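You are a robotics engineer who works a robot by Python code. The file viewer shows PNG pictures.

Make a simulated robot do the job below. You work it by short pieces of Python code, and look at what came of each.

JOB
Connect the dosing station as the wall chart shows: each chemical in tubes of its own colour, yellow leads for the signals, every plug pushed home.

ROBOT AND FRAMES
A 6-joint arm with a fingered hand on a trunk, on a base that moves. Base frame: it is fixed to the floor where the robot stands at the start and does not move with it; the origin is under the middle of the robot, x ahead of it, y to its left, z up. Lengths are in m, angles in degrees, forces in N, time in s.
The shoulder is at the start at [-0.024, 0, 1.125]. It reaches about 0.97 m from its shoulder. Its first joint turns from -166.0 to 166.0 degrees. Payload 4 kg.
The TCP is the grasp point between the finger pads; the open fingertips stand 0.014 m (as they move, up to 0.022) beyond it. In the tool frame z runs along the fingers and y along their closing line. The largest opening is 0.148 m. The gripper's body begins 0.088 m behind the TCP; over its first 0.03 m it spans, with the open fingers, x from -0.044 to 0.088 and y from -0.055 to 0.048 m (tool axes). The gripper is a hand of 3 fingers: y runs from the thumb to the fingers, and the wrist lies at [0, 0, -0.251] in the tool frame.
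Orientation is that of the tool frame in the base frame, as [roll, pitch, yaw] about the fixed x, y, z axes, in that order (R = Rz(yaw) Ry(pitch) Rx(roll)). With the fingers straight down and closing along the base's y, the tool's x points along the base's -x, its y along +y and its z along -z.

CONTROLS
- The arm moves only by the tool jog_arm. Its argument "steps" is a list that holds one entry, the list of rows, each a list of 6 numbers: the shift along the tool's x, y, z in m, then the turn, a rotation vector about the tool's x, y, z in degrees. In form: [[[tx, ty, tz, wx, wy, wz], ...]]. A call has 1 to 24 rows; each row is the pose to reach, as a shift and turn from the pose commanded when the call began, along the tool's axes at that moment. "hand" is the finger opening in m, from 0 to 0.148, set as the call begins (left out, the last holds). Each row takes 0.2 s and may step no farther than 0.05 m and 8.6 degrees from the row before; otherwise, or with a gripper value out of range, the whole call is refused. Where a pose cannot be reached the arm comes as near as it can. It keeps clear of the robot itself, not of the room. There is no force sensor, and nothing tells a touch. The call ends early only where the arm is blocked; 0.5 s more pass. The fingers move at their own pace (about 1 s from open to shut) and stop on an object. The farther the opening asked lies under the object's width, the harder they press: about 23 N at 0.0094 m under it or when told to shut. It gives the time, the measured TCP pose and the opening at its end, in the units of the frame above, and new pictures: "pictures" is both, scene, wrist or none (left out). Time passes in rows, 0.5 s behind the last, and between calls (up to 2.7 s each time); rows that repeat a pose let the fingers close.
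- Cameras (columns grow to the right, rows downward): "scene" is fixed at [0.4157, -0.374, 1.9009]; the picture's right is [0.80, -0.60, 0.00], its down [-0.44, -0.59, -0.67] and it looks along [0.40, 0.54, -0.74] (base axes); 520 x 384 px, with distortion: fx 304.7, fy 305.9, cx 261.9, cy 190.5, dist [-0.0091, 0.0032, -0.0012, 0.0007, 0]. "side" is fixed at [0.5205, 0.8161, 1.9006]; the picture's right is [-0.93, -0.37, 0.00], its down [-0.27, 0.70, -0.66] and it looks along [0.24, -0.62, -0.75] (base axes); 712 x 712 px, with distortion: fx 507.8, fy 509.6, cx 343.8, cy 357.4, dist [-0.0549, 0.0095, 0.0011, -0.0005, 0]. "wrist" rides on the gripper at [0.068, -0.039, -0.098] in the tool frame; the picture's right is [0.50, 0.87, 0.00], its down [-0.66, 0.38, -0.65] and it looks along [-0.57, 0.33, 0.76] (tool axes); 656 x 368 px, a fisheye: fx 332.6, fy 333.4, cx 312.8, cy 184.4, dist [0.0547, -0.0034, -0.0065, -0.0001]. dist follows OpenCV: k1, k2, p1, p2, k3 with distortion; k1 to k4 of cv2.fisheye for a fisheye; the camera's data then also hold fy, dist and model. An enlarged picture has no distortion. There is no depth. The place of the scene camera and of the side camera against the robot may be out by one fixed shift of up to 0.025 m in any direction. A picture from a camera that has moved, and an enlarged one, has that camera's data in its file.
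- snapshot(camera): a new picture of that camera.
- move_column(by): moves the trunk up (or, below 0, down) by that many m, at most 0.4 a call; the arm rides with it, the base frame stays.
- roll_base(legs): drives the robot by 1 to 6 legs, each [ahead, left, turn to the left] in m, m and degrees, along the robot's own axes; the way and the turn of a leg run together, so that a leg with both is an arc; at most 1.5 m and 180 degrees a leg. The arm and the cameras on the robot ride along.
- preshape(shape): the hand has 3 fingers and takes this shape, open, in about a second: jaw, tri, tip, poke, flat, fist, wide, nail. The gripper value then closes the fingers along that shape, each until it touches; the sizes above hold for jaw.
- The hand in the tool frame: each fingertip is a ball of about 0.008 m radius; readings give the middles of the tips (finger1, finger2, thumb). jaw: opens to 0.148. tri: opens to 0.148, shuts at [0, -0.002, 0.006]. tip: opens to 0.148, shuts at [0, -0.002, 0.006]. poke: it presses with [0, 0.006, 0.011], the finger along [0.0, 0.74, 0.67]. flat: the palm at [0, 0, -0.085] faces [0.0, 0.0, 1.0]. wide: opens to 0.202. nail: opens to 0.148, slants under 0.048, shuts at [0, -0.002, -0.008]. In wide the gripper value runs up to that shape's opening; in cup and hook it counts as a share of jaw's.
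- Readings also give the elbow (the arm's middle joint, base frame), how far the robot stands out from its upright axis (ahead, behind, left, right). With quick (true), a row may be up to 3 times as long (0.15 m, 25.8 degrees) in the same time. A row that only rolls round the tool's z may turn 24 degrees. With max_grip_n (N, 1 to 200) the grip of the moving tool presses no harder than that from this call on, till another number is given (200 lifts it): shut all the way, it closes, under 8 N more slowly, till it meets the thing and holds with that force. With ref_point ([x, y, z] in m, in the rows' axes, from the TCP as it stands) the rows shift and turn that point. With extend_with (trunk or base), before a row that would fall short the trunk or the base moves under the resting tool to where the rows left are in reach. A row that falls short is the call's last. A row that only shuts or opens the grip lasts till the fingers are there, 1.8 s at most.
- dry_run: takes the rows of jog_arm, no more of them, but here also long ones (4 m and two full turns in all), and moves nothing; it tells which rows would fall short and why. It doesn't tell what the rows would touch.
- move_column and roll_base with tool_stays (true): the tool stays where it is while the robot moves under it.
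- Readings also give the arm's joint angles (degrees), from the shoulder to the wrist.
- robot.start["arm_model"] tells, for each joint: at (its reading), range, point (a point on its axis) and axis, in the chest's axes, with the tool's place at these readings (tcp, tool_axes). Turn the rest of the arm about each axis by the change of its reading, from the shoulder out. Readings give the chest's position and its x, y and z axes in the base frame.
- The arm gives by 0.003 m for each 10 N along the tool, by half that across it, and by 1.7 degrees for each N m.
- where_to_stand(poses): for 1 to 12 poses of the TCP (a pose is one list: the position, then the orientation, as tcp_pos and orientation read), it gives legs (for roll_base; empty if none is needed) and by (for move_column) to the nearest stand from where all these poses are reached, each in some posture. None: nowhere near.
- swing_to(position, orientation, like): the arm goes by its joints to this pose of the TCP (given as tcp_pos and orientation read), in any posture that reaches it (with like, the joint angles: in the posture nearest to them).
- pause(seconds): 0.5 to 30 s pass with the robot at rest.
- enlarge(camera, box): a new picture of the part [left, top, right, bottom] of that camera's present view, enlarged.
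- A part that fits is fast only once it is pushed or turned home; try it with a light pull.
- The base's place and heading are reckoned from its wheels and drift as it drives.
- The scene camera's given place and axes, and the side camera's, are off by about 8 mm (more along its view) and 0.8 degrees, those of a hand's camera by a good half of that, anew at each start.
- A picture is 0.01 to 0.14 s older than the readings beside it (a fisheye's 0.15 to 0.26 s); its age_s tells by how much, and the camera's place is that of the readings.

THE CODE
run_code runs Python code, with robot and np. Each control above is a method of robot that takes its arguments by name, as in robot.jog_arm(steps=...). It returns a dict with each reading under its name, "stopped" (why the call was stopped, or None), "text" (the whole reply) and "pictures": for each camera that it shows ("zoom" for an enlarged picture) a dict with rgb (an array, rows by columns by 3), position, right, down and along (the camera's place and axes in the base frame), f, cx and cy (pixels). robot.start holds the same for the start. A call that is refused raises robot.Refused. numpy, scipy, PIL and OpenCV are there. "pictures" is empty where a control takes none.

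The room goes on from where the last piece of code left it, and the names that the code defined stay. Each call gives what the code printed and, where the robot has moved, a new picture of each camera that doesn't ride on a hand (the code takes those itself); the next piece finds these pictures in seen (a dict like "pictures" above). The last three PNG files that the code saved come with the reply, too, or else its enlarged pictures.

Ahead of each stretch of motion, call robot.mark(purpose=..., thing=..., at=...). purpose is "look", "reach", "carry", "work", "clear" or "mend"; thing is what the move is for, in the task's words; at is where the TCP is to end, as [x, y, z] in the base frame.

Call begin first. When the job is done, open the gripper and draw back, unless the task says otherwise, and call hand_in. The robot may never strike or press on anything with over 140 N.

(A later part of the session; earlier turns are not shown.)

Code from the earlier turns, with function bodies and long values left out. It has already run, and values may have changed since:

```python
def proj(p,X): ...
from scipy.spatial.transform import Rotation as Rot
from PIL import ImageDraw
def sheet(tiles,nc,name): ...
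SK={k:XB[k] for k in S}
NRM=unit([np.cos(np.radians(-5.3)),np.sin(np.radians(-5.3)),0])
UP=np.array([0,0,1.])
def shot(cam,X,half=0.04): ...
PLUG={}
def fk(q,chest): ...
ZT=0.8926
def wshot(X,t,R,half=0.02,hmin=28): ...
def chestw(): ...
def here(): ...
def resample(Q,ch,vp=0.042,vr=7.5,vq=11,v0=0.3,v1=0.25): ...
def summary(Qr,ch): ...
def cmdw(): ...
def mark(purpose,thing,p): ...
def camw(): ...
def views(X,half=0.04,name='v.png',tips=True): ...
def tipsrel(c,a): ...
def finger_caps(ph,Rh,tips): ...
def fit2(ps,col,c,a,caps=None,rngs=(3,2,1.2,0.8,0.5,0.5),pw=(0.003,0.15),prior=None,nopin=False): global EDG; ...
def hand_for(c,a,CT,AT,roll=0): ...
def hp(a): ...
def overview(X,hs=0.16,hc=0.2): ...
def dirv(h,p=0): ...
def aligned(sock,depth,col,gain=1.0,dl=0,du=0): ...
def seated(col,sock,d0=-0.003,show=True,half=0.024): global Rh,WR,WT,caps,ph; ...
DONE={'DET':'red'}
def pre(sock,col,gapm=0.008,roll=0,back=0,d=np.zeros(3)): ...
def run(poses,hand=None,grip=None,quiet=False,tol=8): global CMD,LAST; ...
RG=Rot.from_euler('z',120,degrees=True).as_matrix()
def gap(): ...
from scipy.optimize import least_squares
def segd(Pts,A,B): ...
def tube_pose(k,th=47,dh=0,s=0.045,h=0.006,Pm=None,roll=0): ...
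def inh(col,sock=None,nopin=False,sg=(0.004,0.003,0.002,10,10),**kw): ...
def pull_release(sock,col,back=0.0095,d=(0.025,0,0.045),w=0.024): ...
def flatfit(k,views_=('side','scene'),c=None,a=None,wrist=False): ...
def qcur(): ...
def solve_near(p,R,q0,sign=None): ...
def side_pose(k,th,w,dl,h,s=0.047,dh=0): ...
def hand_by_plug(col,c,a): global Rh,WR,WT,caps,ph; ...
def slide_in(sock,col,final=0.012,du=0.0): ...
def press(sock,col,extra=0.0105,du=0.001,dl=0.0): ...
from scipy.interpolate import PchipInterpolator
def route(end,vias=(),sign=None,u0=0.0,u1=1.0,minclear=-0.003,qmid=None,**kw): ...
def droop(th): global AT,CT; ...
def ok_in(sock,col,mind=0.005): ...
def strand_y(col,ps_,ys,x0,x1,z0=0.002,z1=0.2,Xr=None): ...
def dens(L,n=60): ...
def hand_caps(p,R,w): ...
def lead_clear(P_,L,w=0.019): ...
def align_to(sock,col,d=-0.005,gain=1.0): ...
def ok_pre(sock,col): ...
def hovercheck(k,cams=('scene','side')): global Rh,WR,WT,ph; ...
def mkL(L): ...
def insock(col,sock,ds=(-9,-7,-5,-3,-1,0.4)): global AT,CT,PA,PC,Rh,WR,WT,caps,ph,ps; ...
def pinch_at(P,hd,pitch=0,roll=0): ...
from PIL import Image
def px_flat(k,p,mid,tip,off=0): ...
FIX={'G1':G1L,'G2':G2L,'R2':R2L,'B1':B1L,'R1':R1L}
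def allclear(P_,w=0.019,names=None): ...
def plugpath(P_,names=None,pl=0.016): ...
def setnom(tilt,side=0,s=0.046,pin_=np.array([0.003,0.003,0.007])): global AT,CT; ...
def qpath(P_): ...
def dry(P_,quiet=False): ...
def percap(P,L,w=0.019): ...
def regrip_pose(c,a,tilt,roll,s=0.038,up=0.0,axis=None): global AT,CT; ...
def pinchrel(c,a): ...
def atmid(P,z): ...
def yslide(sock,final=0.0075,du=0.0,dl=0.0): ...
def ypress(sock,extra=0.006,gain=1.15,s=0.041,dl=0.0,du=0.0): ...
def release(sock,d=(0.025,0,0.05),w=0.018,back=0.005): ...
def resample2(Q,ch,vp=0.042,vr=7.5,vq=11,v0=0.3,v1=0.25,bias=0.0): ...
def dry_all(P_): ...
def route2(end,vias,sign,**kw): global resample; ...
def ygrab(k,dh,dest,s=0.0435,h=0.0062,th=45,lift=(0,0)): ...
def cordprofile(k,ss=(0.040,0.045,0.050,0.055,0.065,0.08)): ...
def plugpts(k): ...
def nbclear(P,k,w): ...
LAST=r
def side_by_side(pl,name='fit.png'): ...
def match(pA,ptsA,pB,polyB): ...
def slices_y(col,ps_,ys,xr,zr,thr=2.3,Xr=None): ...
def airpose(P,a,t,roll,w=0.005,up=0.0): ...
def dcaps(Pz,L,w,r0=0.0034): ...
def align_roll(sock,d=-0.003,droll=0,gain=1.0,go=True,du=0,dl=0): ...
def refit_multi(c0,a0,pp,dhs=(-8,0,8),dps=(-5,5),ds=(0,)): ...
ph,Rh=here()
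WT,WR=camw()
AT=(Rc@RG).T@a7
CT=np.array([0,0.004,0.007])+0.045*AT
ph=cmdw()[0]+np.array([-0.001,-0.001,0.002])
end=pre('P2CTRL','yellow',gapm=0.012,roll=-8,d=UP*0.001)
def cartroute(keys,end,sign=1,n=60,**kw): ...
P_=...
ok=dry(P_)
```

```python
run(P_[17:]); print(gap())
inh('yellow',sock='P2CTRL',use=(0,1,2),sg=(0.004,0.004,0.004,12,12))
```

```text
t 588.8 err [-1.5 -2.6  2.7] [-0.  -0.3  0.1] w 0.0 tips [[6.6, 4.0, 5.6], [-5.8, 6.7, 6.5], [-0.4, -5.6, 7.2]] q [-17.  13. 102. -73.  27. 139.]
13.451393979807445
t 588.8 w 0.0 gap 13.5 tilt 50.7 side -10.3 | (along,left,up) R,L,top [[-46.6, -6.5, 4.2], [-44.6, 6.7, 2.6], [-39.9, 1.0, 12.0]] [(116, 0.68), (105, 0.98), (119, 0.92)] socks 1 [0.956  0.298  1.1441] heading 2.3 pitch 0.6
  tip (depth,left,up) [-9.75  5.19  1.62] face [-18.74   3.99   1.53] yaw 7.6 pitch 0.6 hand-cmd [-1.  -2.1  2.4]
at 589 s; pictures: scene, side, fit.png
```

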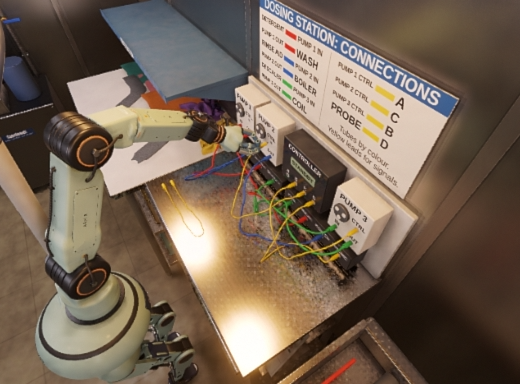

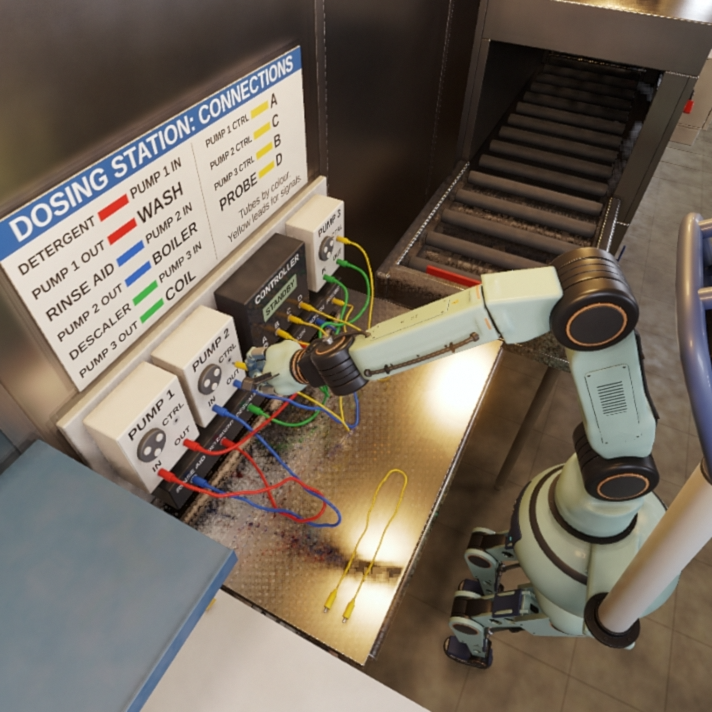

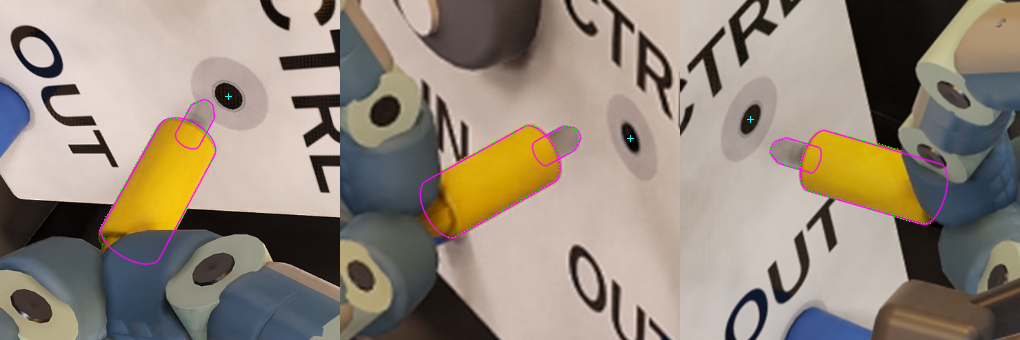

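```python
mark('carry','yellow lead plug to PUMP 2 CTRL',SK['P2CTRL']-NRM*0.057)
align_to('P2CTRL','yellow',d=-0.003)
inh('yellow',sock='P2CTRL',use=(1,2),sg=(.002,.002,.002,5,5))
```

```text
[-19.  17.  97. -69.  36. 141.] (np.float64(0.05311953919539707), 'panel0')
t 590.2 err [-1.6 -1.9  1.8] [ 0.3 -0.5  0. ] w 0.0 tips [[6.6, 4.0, 5.6], [-5.8, 6.7, 6.5], [-0.4, -5.6, 7.2]] q [-19.  16.  97. -70.  35. 142.]
t 590.2 w 0.0 gap 13.5 tilt 50.8 side -10.6 | (along,left,up) R,L,top [[-47.8, -6.1, 3.2], [-45.7, 7.1, 1.6], [-41.1, 1.4, 11.0]] [(116, 0.94), (102, 1.0)] socks 0 [0.963  0.2933 1.1429] heading -5.1 pitch -0.0
  tip (depth,left,up) [-2.24  0.06  0.4 ] face [-11.32   0.03   0.4 ] yaw 0.2 pitch -0.0 hand-cmd [-1.4 -2.   1.8]
at 590 s; pictures: scene, side, fit.png
```

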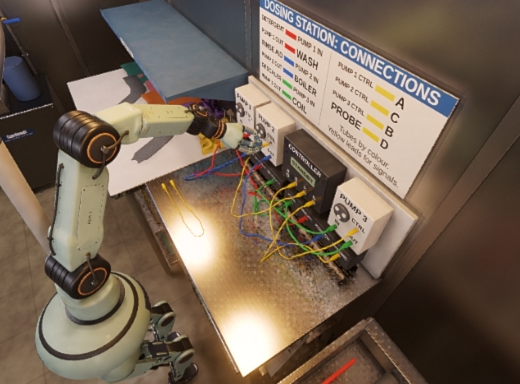

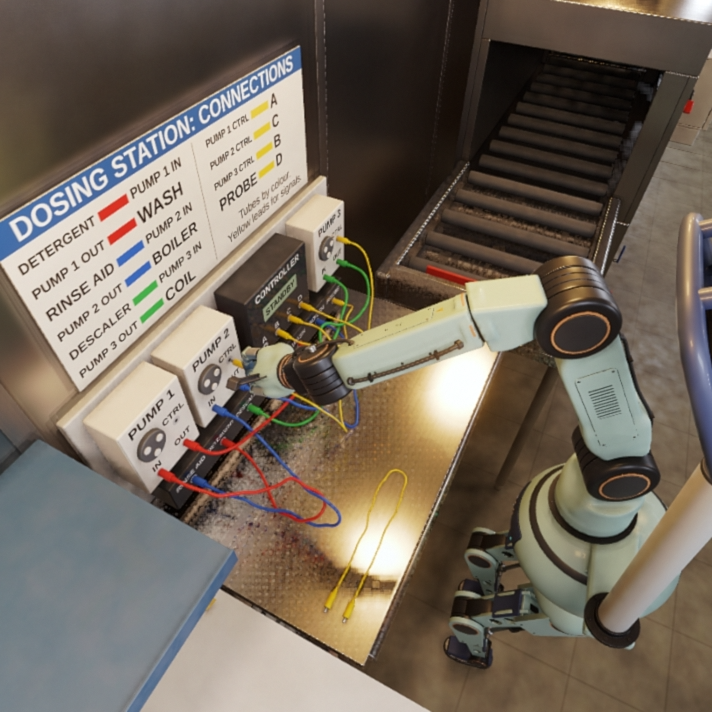

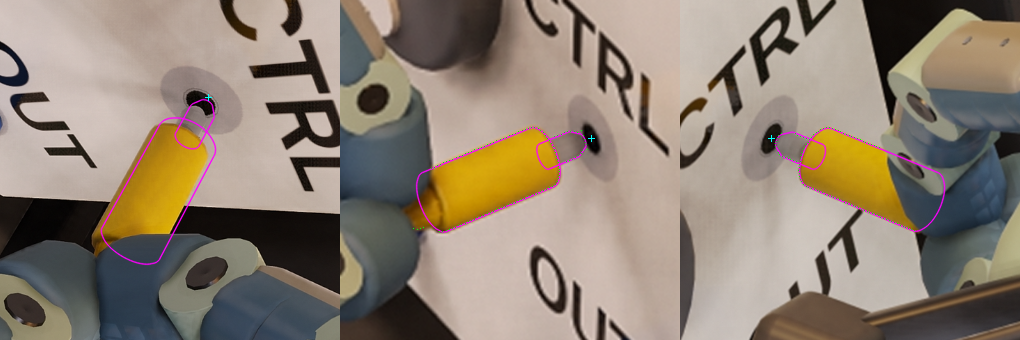

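```python
way=[aligned('P2CTRL',d,'yellow') for d in (-0.001,0.0015,0.004,0.0055)]
mark('work','plug of a yellow lead into PUMP 2 CTRL',way[-1][0]); run(way)
insock('yellow','P2CTRL',ds=(-9,-7,-5,-3,-1))
```

```text
t 591.4 err [-3.3 -1.6  2.2] [ 0.3 -0.5 -0.3] w 0.0 tips [[6.5, 3.3, 5.7], [-6.1, 4.8, 7.5], [-0.4, -5.6, 7.2]] q [-19.  17.  96. -69.  36. 141.]
P2CTRL face [-6.52  0.1   0.11] yaw -0.5 pitch 0.0 [(96, 0.97), (78, 1.0)] pinch behind face 45.3 gap 11.9 hand-cmd [-3.1 -1.8  2.2]
at 591 s; pictures: scene, side, fit.png
```

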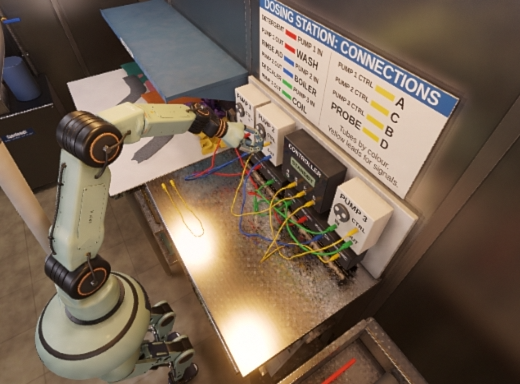

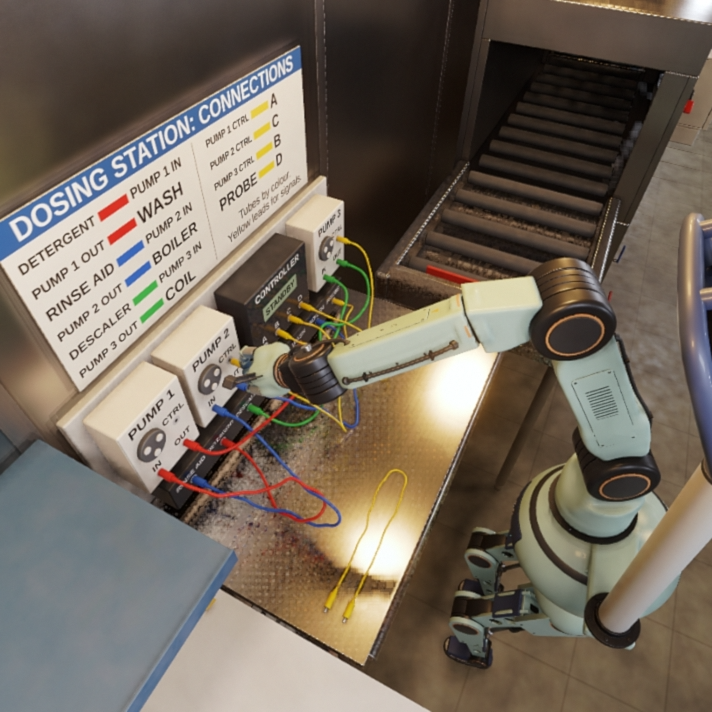

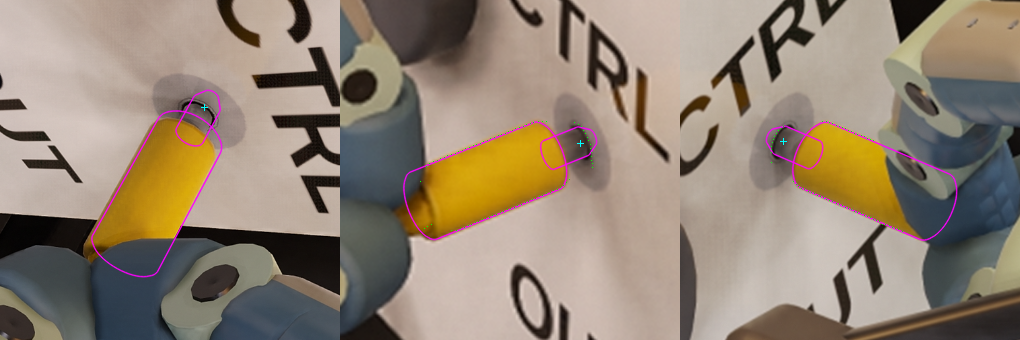

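```python
ypress('P2CTRL',extra=0.008,gain=1,s=0.045,du=-0.0003)
insock('yellow','P2CTRL',ds=(-5,-3,-1,0.4))
```

```text
shift [14.5 -0.5 -0.4]
t 592.9 err [-6.6 -1.2  4.6] [ 0.3 -0.2 -0.4] w 0.0 tips [[6.5, 3.3, 5.7], [-8.1, 2.6, 7.4], [0.1, -4.6, 5.6]] q [-18.  19.  93. -67.  36. 138.]
P2CTRL face [ 0.47  0.04 -0.08] yaw 0.1 pitch 2.4 [(85, 1.0), (68, 1.0)] pinch behind face 42.2 gap 11.1 hand-cmd [-6.5 -1.8  4.6]
at 593 s; pictures: scene, side, fit.png
```

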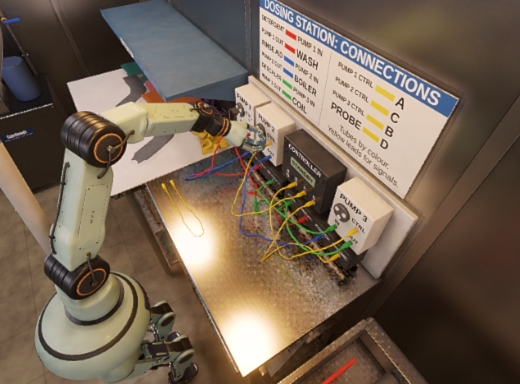

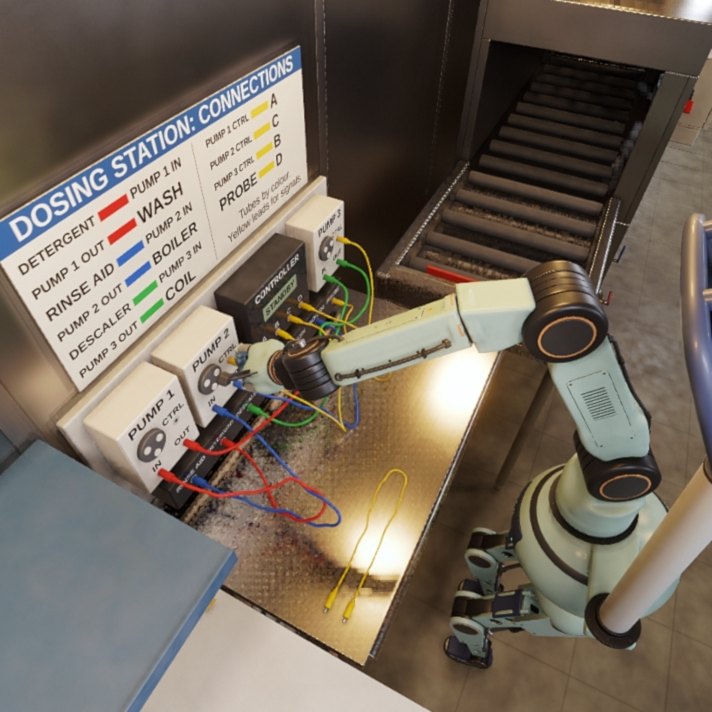

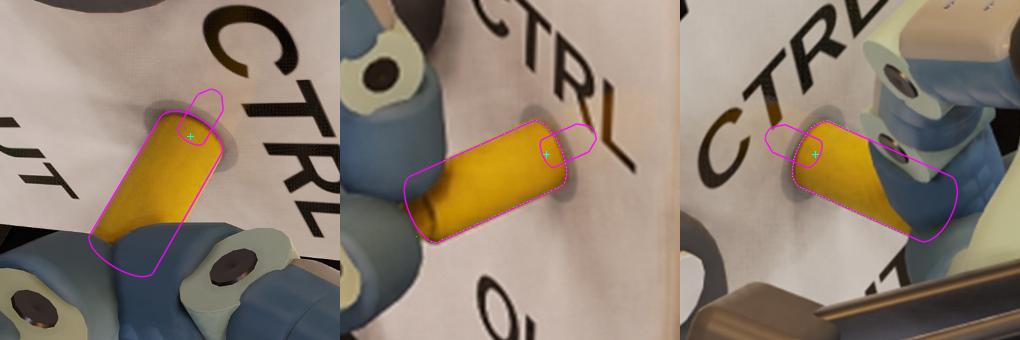

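```python
pull_release('P2CTRL','yellow',back=0.008,d=(0.055,0.015,0.045),w=0.018)
DONE['P2CTRL']=seated('yellow','P2CTRL',0)
overview(np.array([0.70,0.42,0.95]),0.24,0.26)
```

```text
t 594.0 err [-1.1 -3.   3.7] [ 0.3 -0.5 -0.1] w 0.0 tips [[4.4, 3.9, 5.4], [-8.1, 2.6, 7.4], [0.1, -4.6, 5.6]] q [-19.  18.  94. -68.  36. 140.]
t 596.1 err [-2.1 -1.1  2.7] [ 0.2 -0.5 -0.2] w 0.0185 tips [[15.0, 8.7, 6.4], [-14.8, 9.2, 6.9], [0.7, -17.2, 5.6]] q [-24.  10. 100. -66.  41. 138.]
P2CTRL face [ 0.37  0.02 -0.15] yaw -0.4 pitch 3.5 [(112, 0.86), (121, 0.87)]
at 596 s; pictures: scene, side, seat.png, v.png
```

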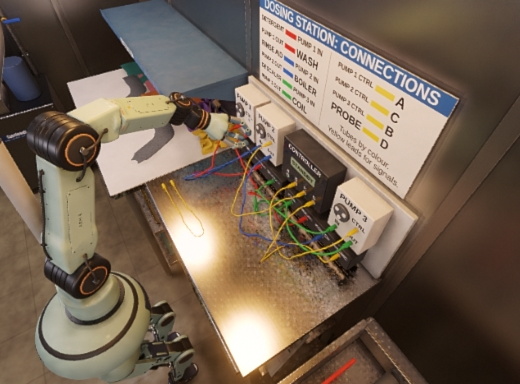

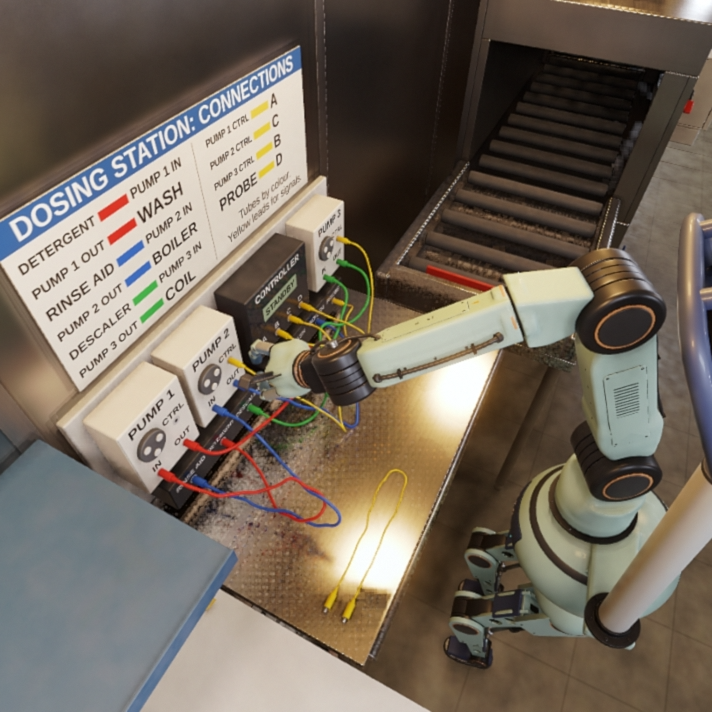

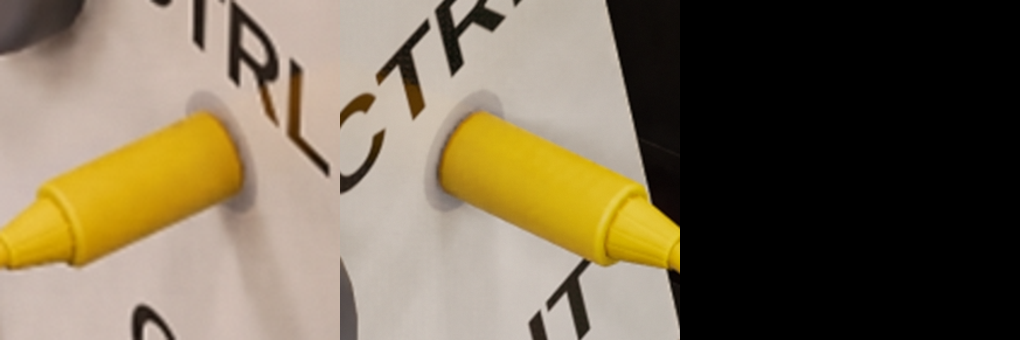

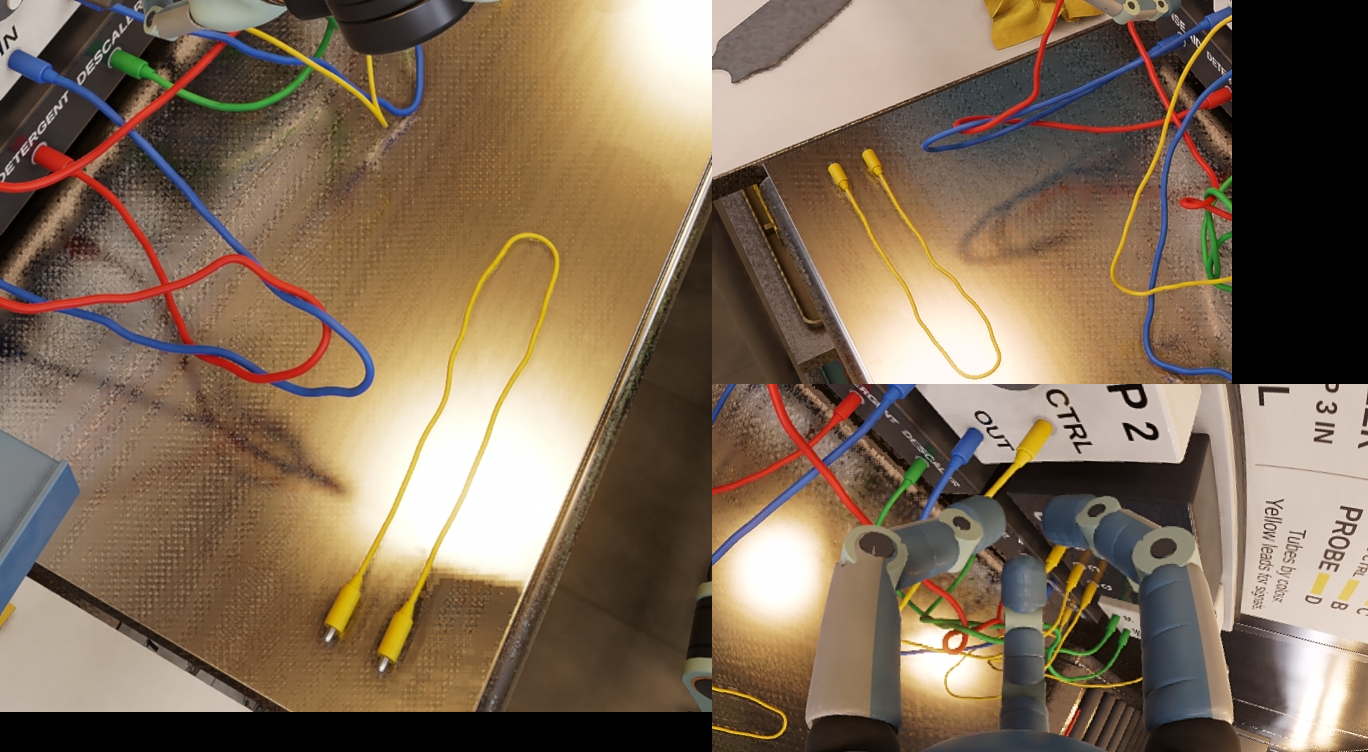

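```python
pD=shot('side',np.array([0.70,0.42,0.95]),0.24); pS=shot('scene',np.array([0.70,0.42,0.95]),0.26)
for k,mid,tip in (('Y1a',(342,610),(325,642)),('Y1b',(396,638),(380,674))):
    c,a=px_flat(k,pD,mid,tip); PLUG[k]=(c,a)
tl=flatfit('Y1a')+flatfit('Y1b'); sheet(tl,4,'fit.png')
for k in ('Y1a','Y1b'): cordprofile(k,(0.038,0.040,0.043,0.046,0.05,0.06))
for n in ('B1','R1'):
    L=FIX[n]; print(n,np.round(L[::max(1,len(L)//14)],3).tolist())
ims=[]
for p in (pD,pS):
    im=Image.fromarray(p['rgb']); d=ImageDraw.Draw(im)
    for n in ('B1','R1'):
        for q in proj(p,FIX[n][::3]): d.ellipse([q[0]-1,q[1]-1,q[0]+1,q[1]+1],fill=(255,255,255))
    q=dict(p); q['rgb']=np.array(im); ims.append(q)
side_by_side(ims,'v.png')
for k,nb in (('Y1a','Y1b'),('Y1b','Y1a')):
    for dh in (-25,-15,-5,5):
        P=tube_pose(k,47,dh,s=0.042,h=0.0075); o=[]
        for n in ('B1','R1'):
            ds=[segd(FIX[n],A,B).min()-r-0.0034 for A,B,r in hand_caps(P[0],P[1],0.016)]; o.append('%s %.0f/%d'%(n,min(ds)*1000,np.argmin(ds)))
        qs=[solve_near(*P,qcur(),sg) for sg in (1,-1)]
        print(k,dh,nbclear(P,nb,0.016)[3:8],o,[None if q is None else np.degrees(q).round().astype(int).tolist() for q in qs])
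```

```text
Y1a [0.6524 0.5765 0.8989] heading 84.1 pitch -2.2 [(164, 0.6), (85, 0.79)]
Y1b [0.6143 0.5785 0.9002] heading 85.4 pitch -1.8 [(153, 0.92), (90, 0.87)]
Y1a (behind,left,height,radius) [(38, 0.5, 9.9, 2.1), (40, 0.5, 9.9, 2.1), (43, 0.5, 9.9, 2.1), (46, 0.5, 9.8, 2.1), (50, 0.3, 8.8, 2.0), (60, 0.2, 7.3, 2.1)]
Y1b (behind,left,height,radius) [(38, 0.7, 11.4, 2.2), (40, 0.7, 11.1, 2.2), (43, 0.7, 11.2, 2.1), (46, 0.7, 10.7, 2.2), (50, 0.2, 5.7, 2.2), (60, 0.7, 9.1, 2.2)]
B1 [[0.945, 0.366, 1.073], [0.924, 0.368, 1.069], [0.902, 0.371, 1.065], [0.875, 0.379, 1.055], [0.846, 0.387, 1.044], [0.795, 0.404, 1.028], [0.738, 0.422, 1.011], [0.706, 0.436, 1.006], [0.685, 0.448, 1.007], [0.683, 0.457, 1.001], [0.694, 0.464, 0.991], [0.731, 0.468, 0.979], [0.797, 0.469, 0.965], [0.859, 0.47, 0.956], [0.914, 0.47, 0.957]]
R1 [[0.96, 0.525, 1.073], [0.913, 0.512, 1.061], [0.865, 0.499, 1.049], [0.826, 0.473, 1.045], [0.788, 0.446, 1.041], [0.763, 0.433, 1.036], [0.742, 0.423, 1.032], [0.727, 0.428, 1.027], [0.715, 0.44, 1.022], [0.718, 0.451, 1.009], [0.732, 0.461, 0.99], [0.764, 0.452, 0.974], [0.816, 0.42, 0.963], [0.866, 0.395, 0.955], [0.911, 0.381, 0.957]]
0 (712, 712, 3)
712 (385, 520, 3)
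Y1a -25 [37, 42, 43, -7, -7] ['B1 20/9', 'R1 57/9'] [[-27, 26, 136, 144, 36, -115], [-27, 26, 136, -36, -36, 65]]
Y1a -15 [38, 47, 53, -5, -6] ['B1 7/9', 'R1 44/9'] [[-23, 27, 133, 124, 36, -107], [-23, 27, 133, -56, -36, 73]]
Y1a -5 [39, 51, 62, -3, -4] ['B1 -7/9', 'R1 29/9'] [[-20, 29, 128, 105, 38, -99], [-20, 29, 128, -75, -38, 81]]
Y1a 5 [39, 54, 70, -1, -1] ['B1 -21/9', 'R1 12/9'] [[-18, 30, 122, 88, 42, -92], [-18, 30, 122, -92, -42, 88]]
Y1b -25 [4, 4, 13, 38, 56] ['B1 55/9', 'R1 92/9'] [[-30, 25, 141, 149, 39, -119], [-30, 25, 141, -31, -39, 61]]
Y1b -15 [-1, -1, 8, 39, 54] ['B1 41/9', 'R1 78/9'] [[-26, 25, 138, 129, 38, -112], [-26, 25, 138, -51, -38, 68]]
Y1b -5 [-4, -4, 7, 39, 52] ['B1 27/9', 'R1 63/9'] [[-22, 27, 133, 110, 39, -105], [-22, 27, 133, -70, -39, 75]]
Y1b 5 [-7, -7, 9, 39, 49] ['B1 12/9', 'R1 46/9'] [[-20, 28, 128, 93, 41, -97], [-20, 28, 128, -87, -41, 83]]
at 596 s; pictures: fit.png, v.png
```

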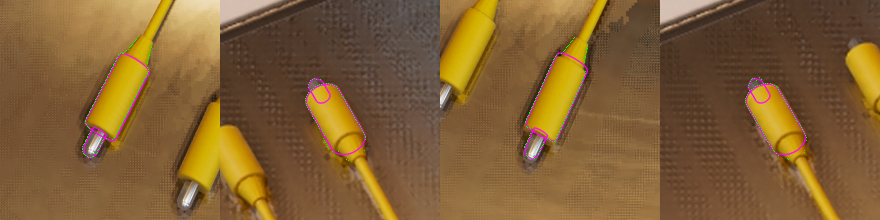

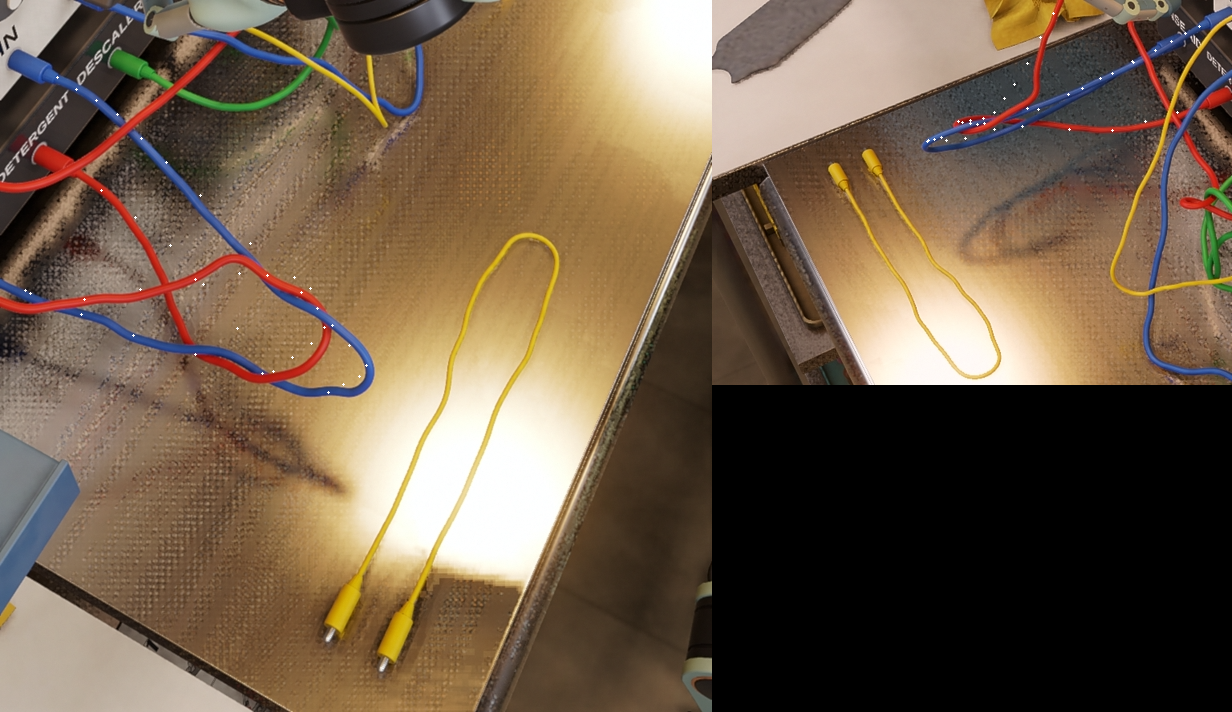

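```python
k='Y1a'; c,a=PLUG[k]; setnom(47)
FIX['Y4']=dens(np.array([(0.94,0.295,1.142),(0.88,0.30,1.125),(0.82,0.29,1.07),(0.77,0.26,0.99),(0.735,0.21,0.945),(0.75,0.16,0.95),(0.80,0.12,1.01),(0.85,0.10,1.06),(0.918,0.083,1.073)]))
hov=tube_pose(k,47,-3,s=0.042,h=0.04); hov=(hov[0]+np.array([-0.008,0,0]),hov[1]); print(hov[0],cmdw()[0])
P_=cartroute([((0.77,0.39,1.17),15,-20,-3),((0.675,0.47,1.10),50,-20,0),((0.632,0.52,1.01),75,-6,0)],hov,vp=.04,vr=7.8)
allclear(P_,0.015,('B1','R1','Y4')); ok=dry(P_); print(ok)
```

```text
[0.64   0.5341 0.9404] [0.876  0.3223 1.1934]
rows 24 min clear 0.053 table0 at 23 margin 17 min|q6| 25 end q [-21.  23. 129.  97.  38. -91.]
[-59 39 130] [-32 38 98] [-8 43 66] [5 36 40] [25 28 8] [50 25 -24] [74 27 -56] [93 34 -84]
B1: 109/6 111/6 115/6 117/6 120/6 121/6 120/3 114/3 104/3 90/6 74/3 62/3 53/3 47/3 40/4 34/4 30/4 25/4 16/5 6/5 5/5 5/5 3/9 -3/9
R1: 155/8 151/8 146/7 138/7 128/6 117/6 108/6 99/6 85/3 74/3 64/3 58/3 54/4 51/4 49/4 48/4 47/4 42/5 39/5 37/5 40/5 40/9 33/9 29/9
Y4: 49/3 57/3 66/3 76/3 89/3 104/3 121/3 135/4 152/4 166/5 174/5 180/5 186/5 192/5 197/5 202/5 206/5 208/9 205/9 198/9 189/10 178/10 168/10 161/10
every row is in reach
(True, 'every row is in reach')
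at 596 s; pictures: scene, side
```

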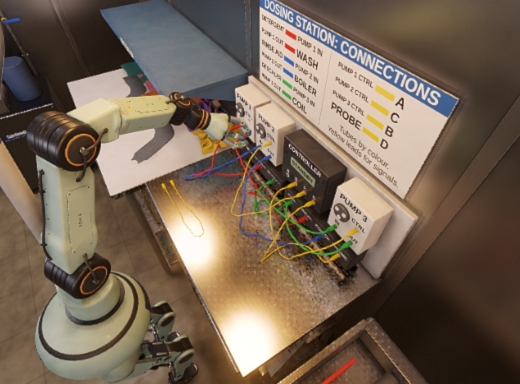

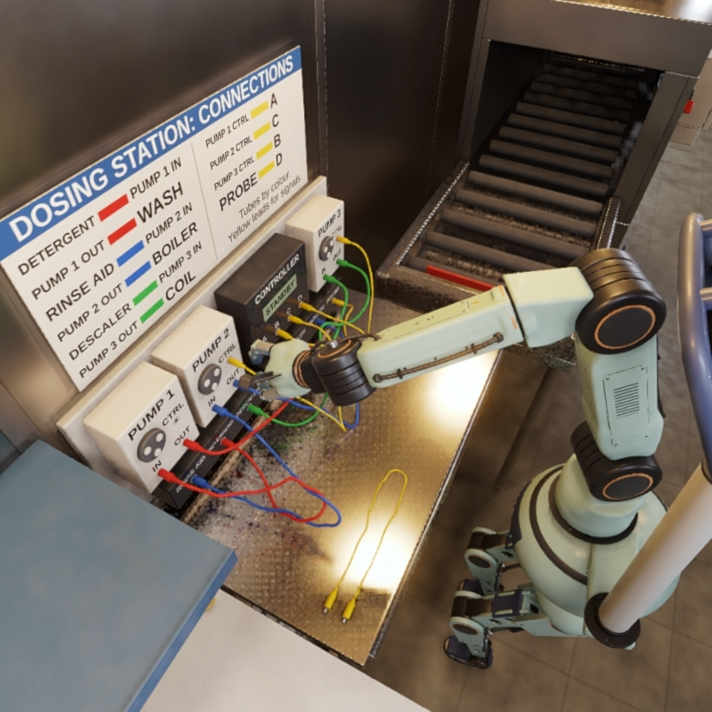

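```python
mark('reach','plug of the last yellow lead (for socket A)',tube_pose(k,47,-3,s=0.042,h=0.0062)[0])
run(P_,hand=0.016); hovercheck(k)
caps=finger_caps(ph,Rh,LAST['fingertips']); pw=wshot(c-0.015*a,WT,WR,half=0.04)
c4,a4,info=fit2([pw],'yellow',c,a,caps,rngs=(3,2.5,1.8,1.2,0.8,0.5),prior=lambda c_,a_:np.r_[(c_[2]-ZT-0.00625)/0.0003*0.3,a_[2]/0.02*0.3]); print('wrist',c4,hp(a4),info,((c4-c)*1000).round(1))
```

```text
t 601.2 err [ 1.9 -1.4 -0.9] [-0.2 -0.2 -0.3] w 0.0164 tips [[14.3, 8.3, 5.5], [-13.3, 8.4, 5.9], [-0.4, -16.4, 5.7]] q [-20.  23. 129.  98.  38. -92.]
socks 0 true-cmd [ 1.9 -1.4 -0.9]
f1 over table 55.2 along -31.3 lat 5.0 up 47.8 dist 48.0
f2 over table 37.6 along -47.4 lat -8.0 up 29.5 dist 30.6
th over table 36.7 along -46.7 lat 20.0 up 28.7 dist 34.9
wrist [0.6527 0.5788 0.8954] heading 84.8 pitch -0.0 [(114, 0.96)] [ 0.3  2.3 -3.5]
at 601 s; pictures: scene, side, fit.png
```

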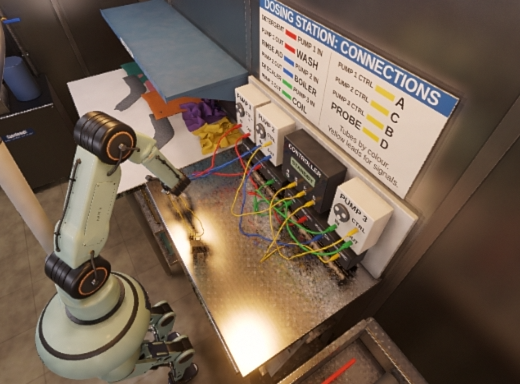

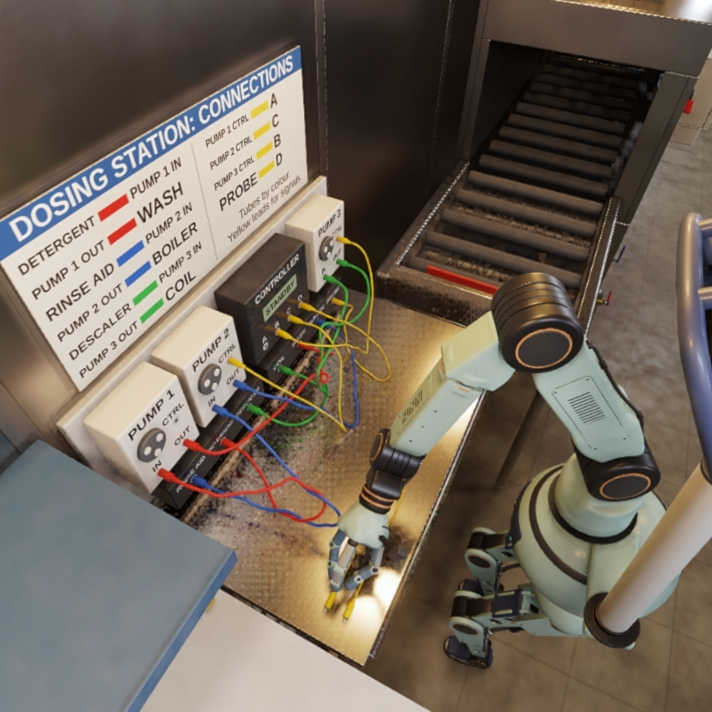

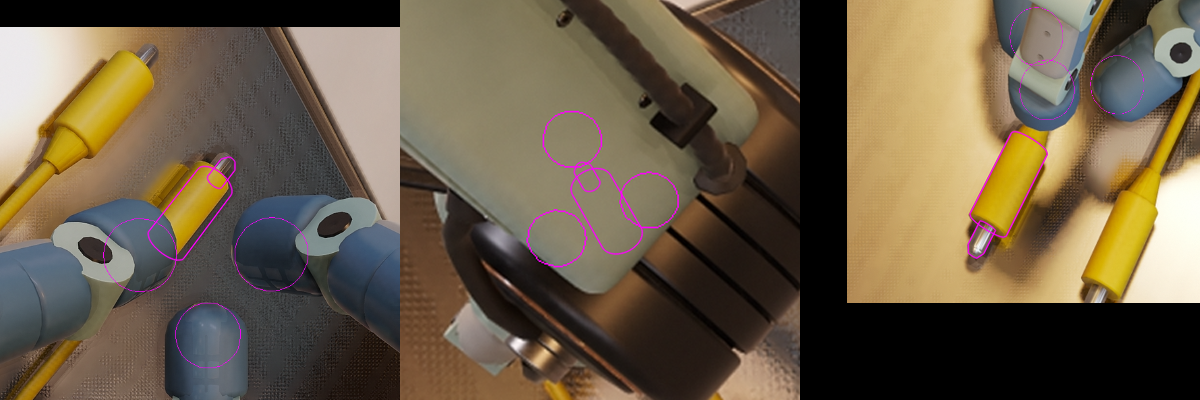

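```python
PLUG[k]=(c+np.array([-0.0007,0.0004,0]),dirv(84.6)); c,a=PLUG[k]
pc,Rc=cmdw(); p1,R1=tube_pose(k,47,-3,s=0.041,h=0.006); p1=p1-(ph-pc)
run([(pc+(p1-pc)*np.array([fx,fx,fz]),R1) for fx,fz in ((0.6,0.3),(0.95,0.65),(1,0.9),(1,1))])
ph,Rh=here(); WT,WR=camw(); tipsrel(c,a); ps_=views(c-0.04*a,half=0.04)
```

```text
t 602.5 err [ 1.1 -0.8  4.1] [ 0.4 -0.5 -0.3] w 0.0164 tips [[14.3, 8.3, 5.5], [-13.0, 9.1, 6.0], [0.2, -13.3, 4.7]] q [-20.  29. 127. 102.  39. -98.]
f1 over table 27.3 along -25.9 lat 0.1 up 21.0 dist 21.0
f2 over table 9.9 along -42.1 lat -13.5 up 3.6 dist 13.9
th over table 10.8 along -41.4 lat 12.6 up 4.5 dist 13.3
at 602 s; pictures: scene, side, v.png
```

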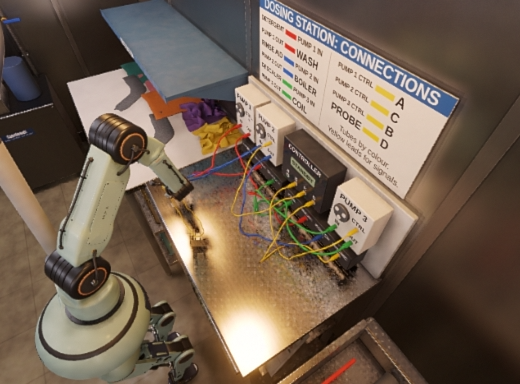

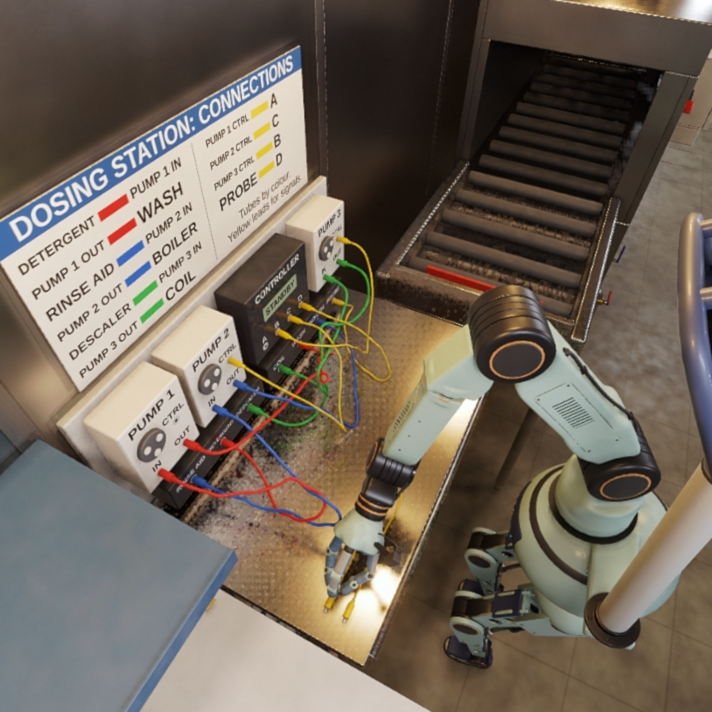

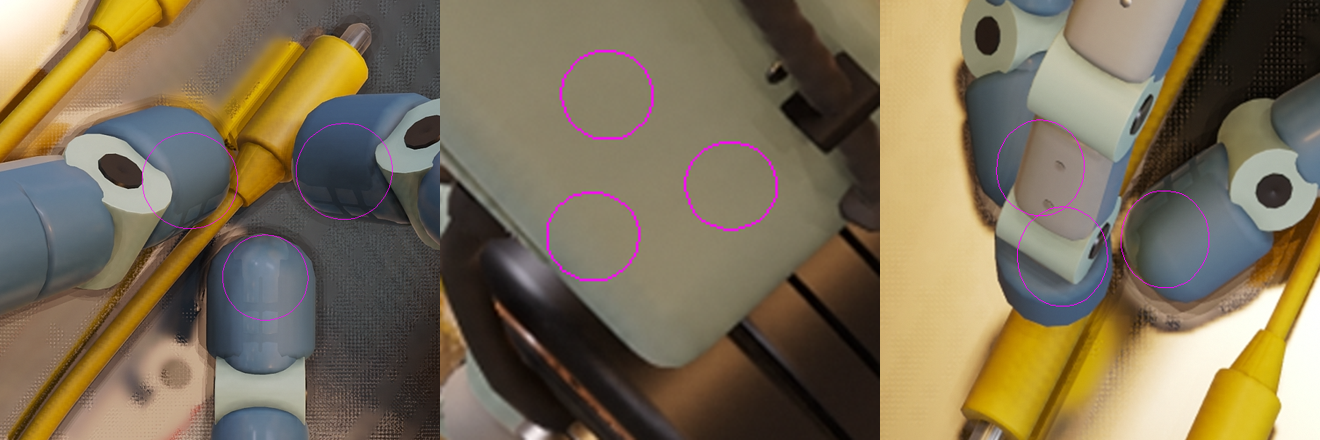

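```python
pc,Rc=cmdw(); run([(pc-UP*0.001-a*0.0005,Rc)]*3,hand=0.0,grip=10); print('gap',round(gap(),1))
AT=(Rc@RG).T@a; CT=np.array([0,0.005,0.006])+0.042*AT
p,R=cmdw(); mark('carry','yellow lead plug to A',SK['A']-NRM*0.07)
run([(p+np.array([-0.15*z,-0.1*z,z]),R) for z in (0.005,0.012,0.023)]); print('gap',round(gap(),1))
inh('yellow',use=(0,2))
```

```text
t 603.6 err [ 3.7 -0.9  2.2] [ 0.3 -0.5 -0.4] w 0.0 tips [[8.9, 5.5, 6.7], [-7.0, 5.7, 8.3], [0.2, -5.6, 8.6]] q [-20.  29. 127. 102.  39. -98.]
gap 13.4
t 604.8 err [ 2.6  0.5 -1.3] [ 0.3 -0.6 -0.3] w 0.0 tips [[4.4, 3.3, 6.4], [-5.9, 4.4, 6.9], [0.2, -5.0, 6.3]] q [-20.  25. 128.  99.  38. -95.]
gap 11.2
t 604.8 w 0.0 gap 11.2 tilt 55.8 side -5.4 | (along,left,up) R,L,top [[-44.2, -6.2, 1.9], [-43.3, 4.9, 2.7], [-39.4, -0.6, 9.1]] [(107, 0.76), (123, 0.94)] socks 0 [0.6485 0.5803 0.9129] heading 86.7 pitch -8.5
at 605 s; pictures: scene, side, fit.png
```

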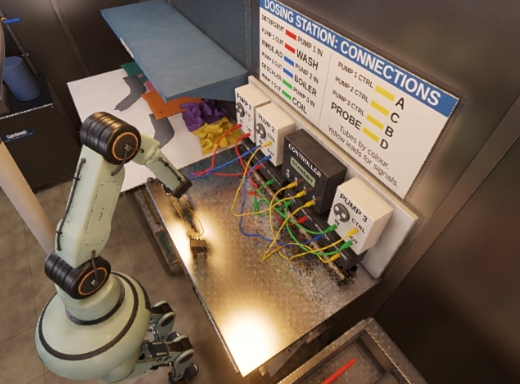

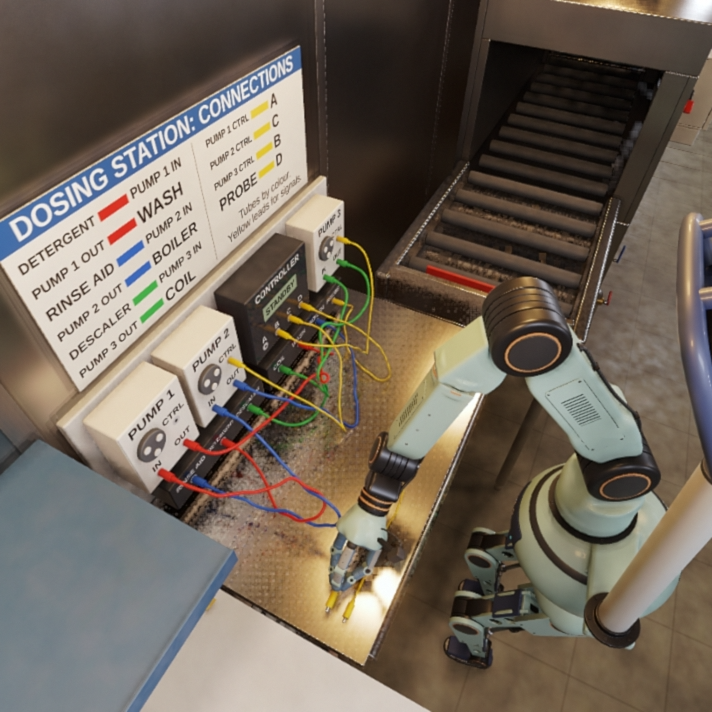

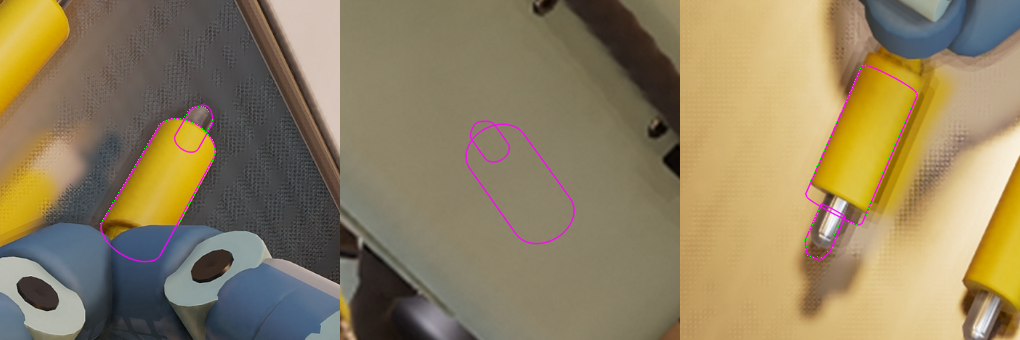

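```python
Xc=np.array([0.84,0.2,1.05]); pD=shot('side',Xc,0.12); pS=shot('scene',Xc,0.16)
ims=[]
for p in (pD,pS):
    im=Image.fromarray(p['rgb']); d=ImageDraw.Draw(im)
    for n in ('G1','R2','Y4','Y3','B2'):
        for q in proj(p,FIX[n][::3]): d.ellipse([q[0]-1,q[1]-1,q[0]+1,q[1]+1],fill=(255,255,255))
    q=dict(p); q['rgb']=np.array(im); ims.append(q)
side_by_side(ims,'v.png')
droop(54); ph=cmdw()[0]+np.array([-0.001,-0.002,0.002])
for roll in (15,20,25,30):
    end=pre('A','yellow',gapm=0.012,roll=roll,d=UP*0.001); print(roll,end[0].round(4),np.degrees(solve_near(*end,qcur(),1)).round())
```

```text
0 (712, 712, 3)
712 (385, 520, 3)
15 [0.8966 0.1857 1.0798] [  5.  14. 114. 155.  11. -80.]
20 [0.8965 0.185  1.0797] [  7.  15. 114. 139.  14. -61.]
25 [0.8965 0.1843 1.0795] [  8.  15. 114. 130.  18. -49.]
30 [0.8964 0.1836 1.0792] [ 10.  16. 114. 125.  22. -41.]
at 605 s; pictures: v.png
```

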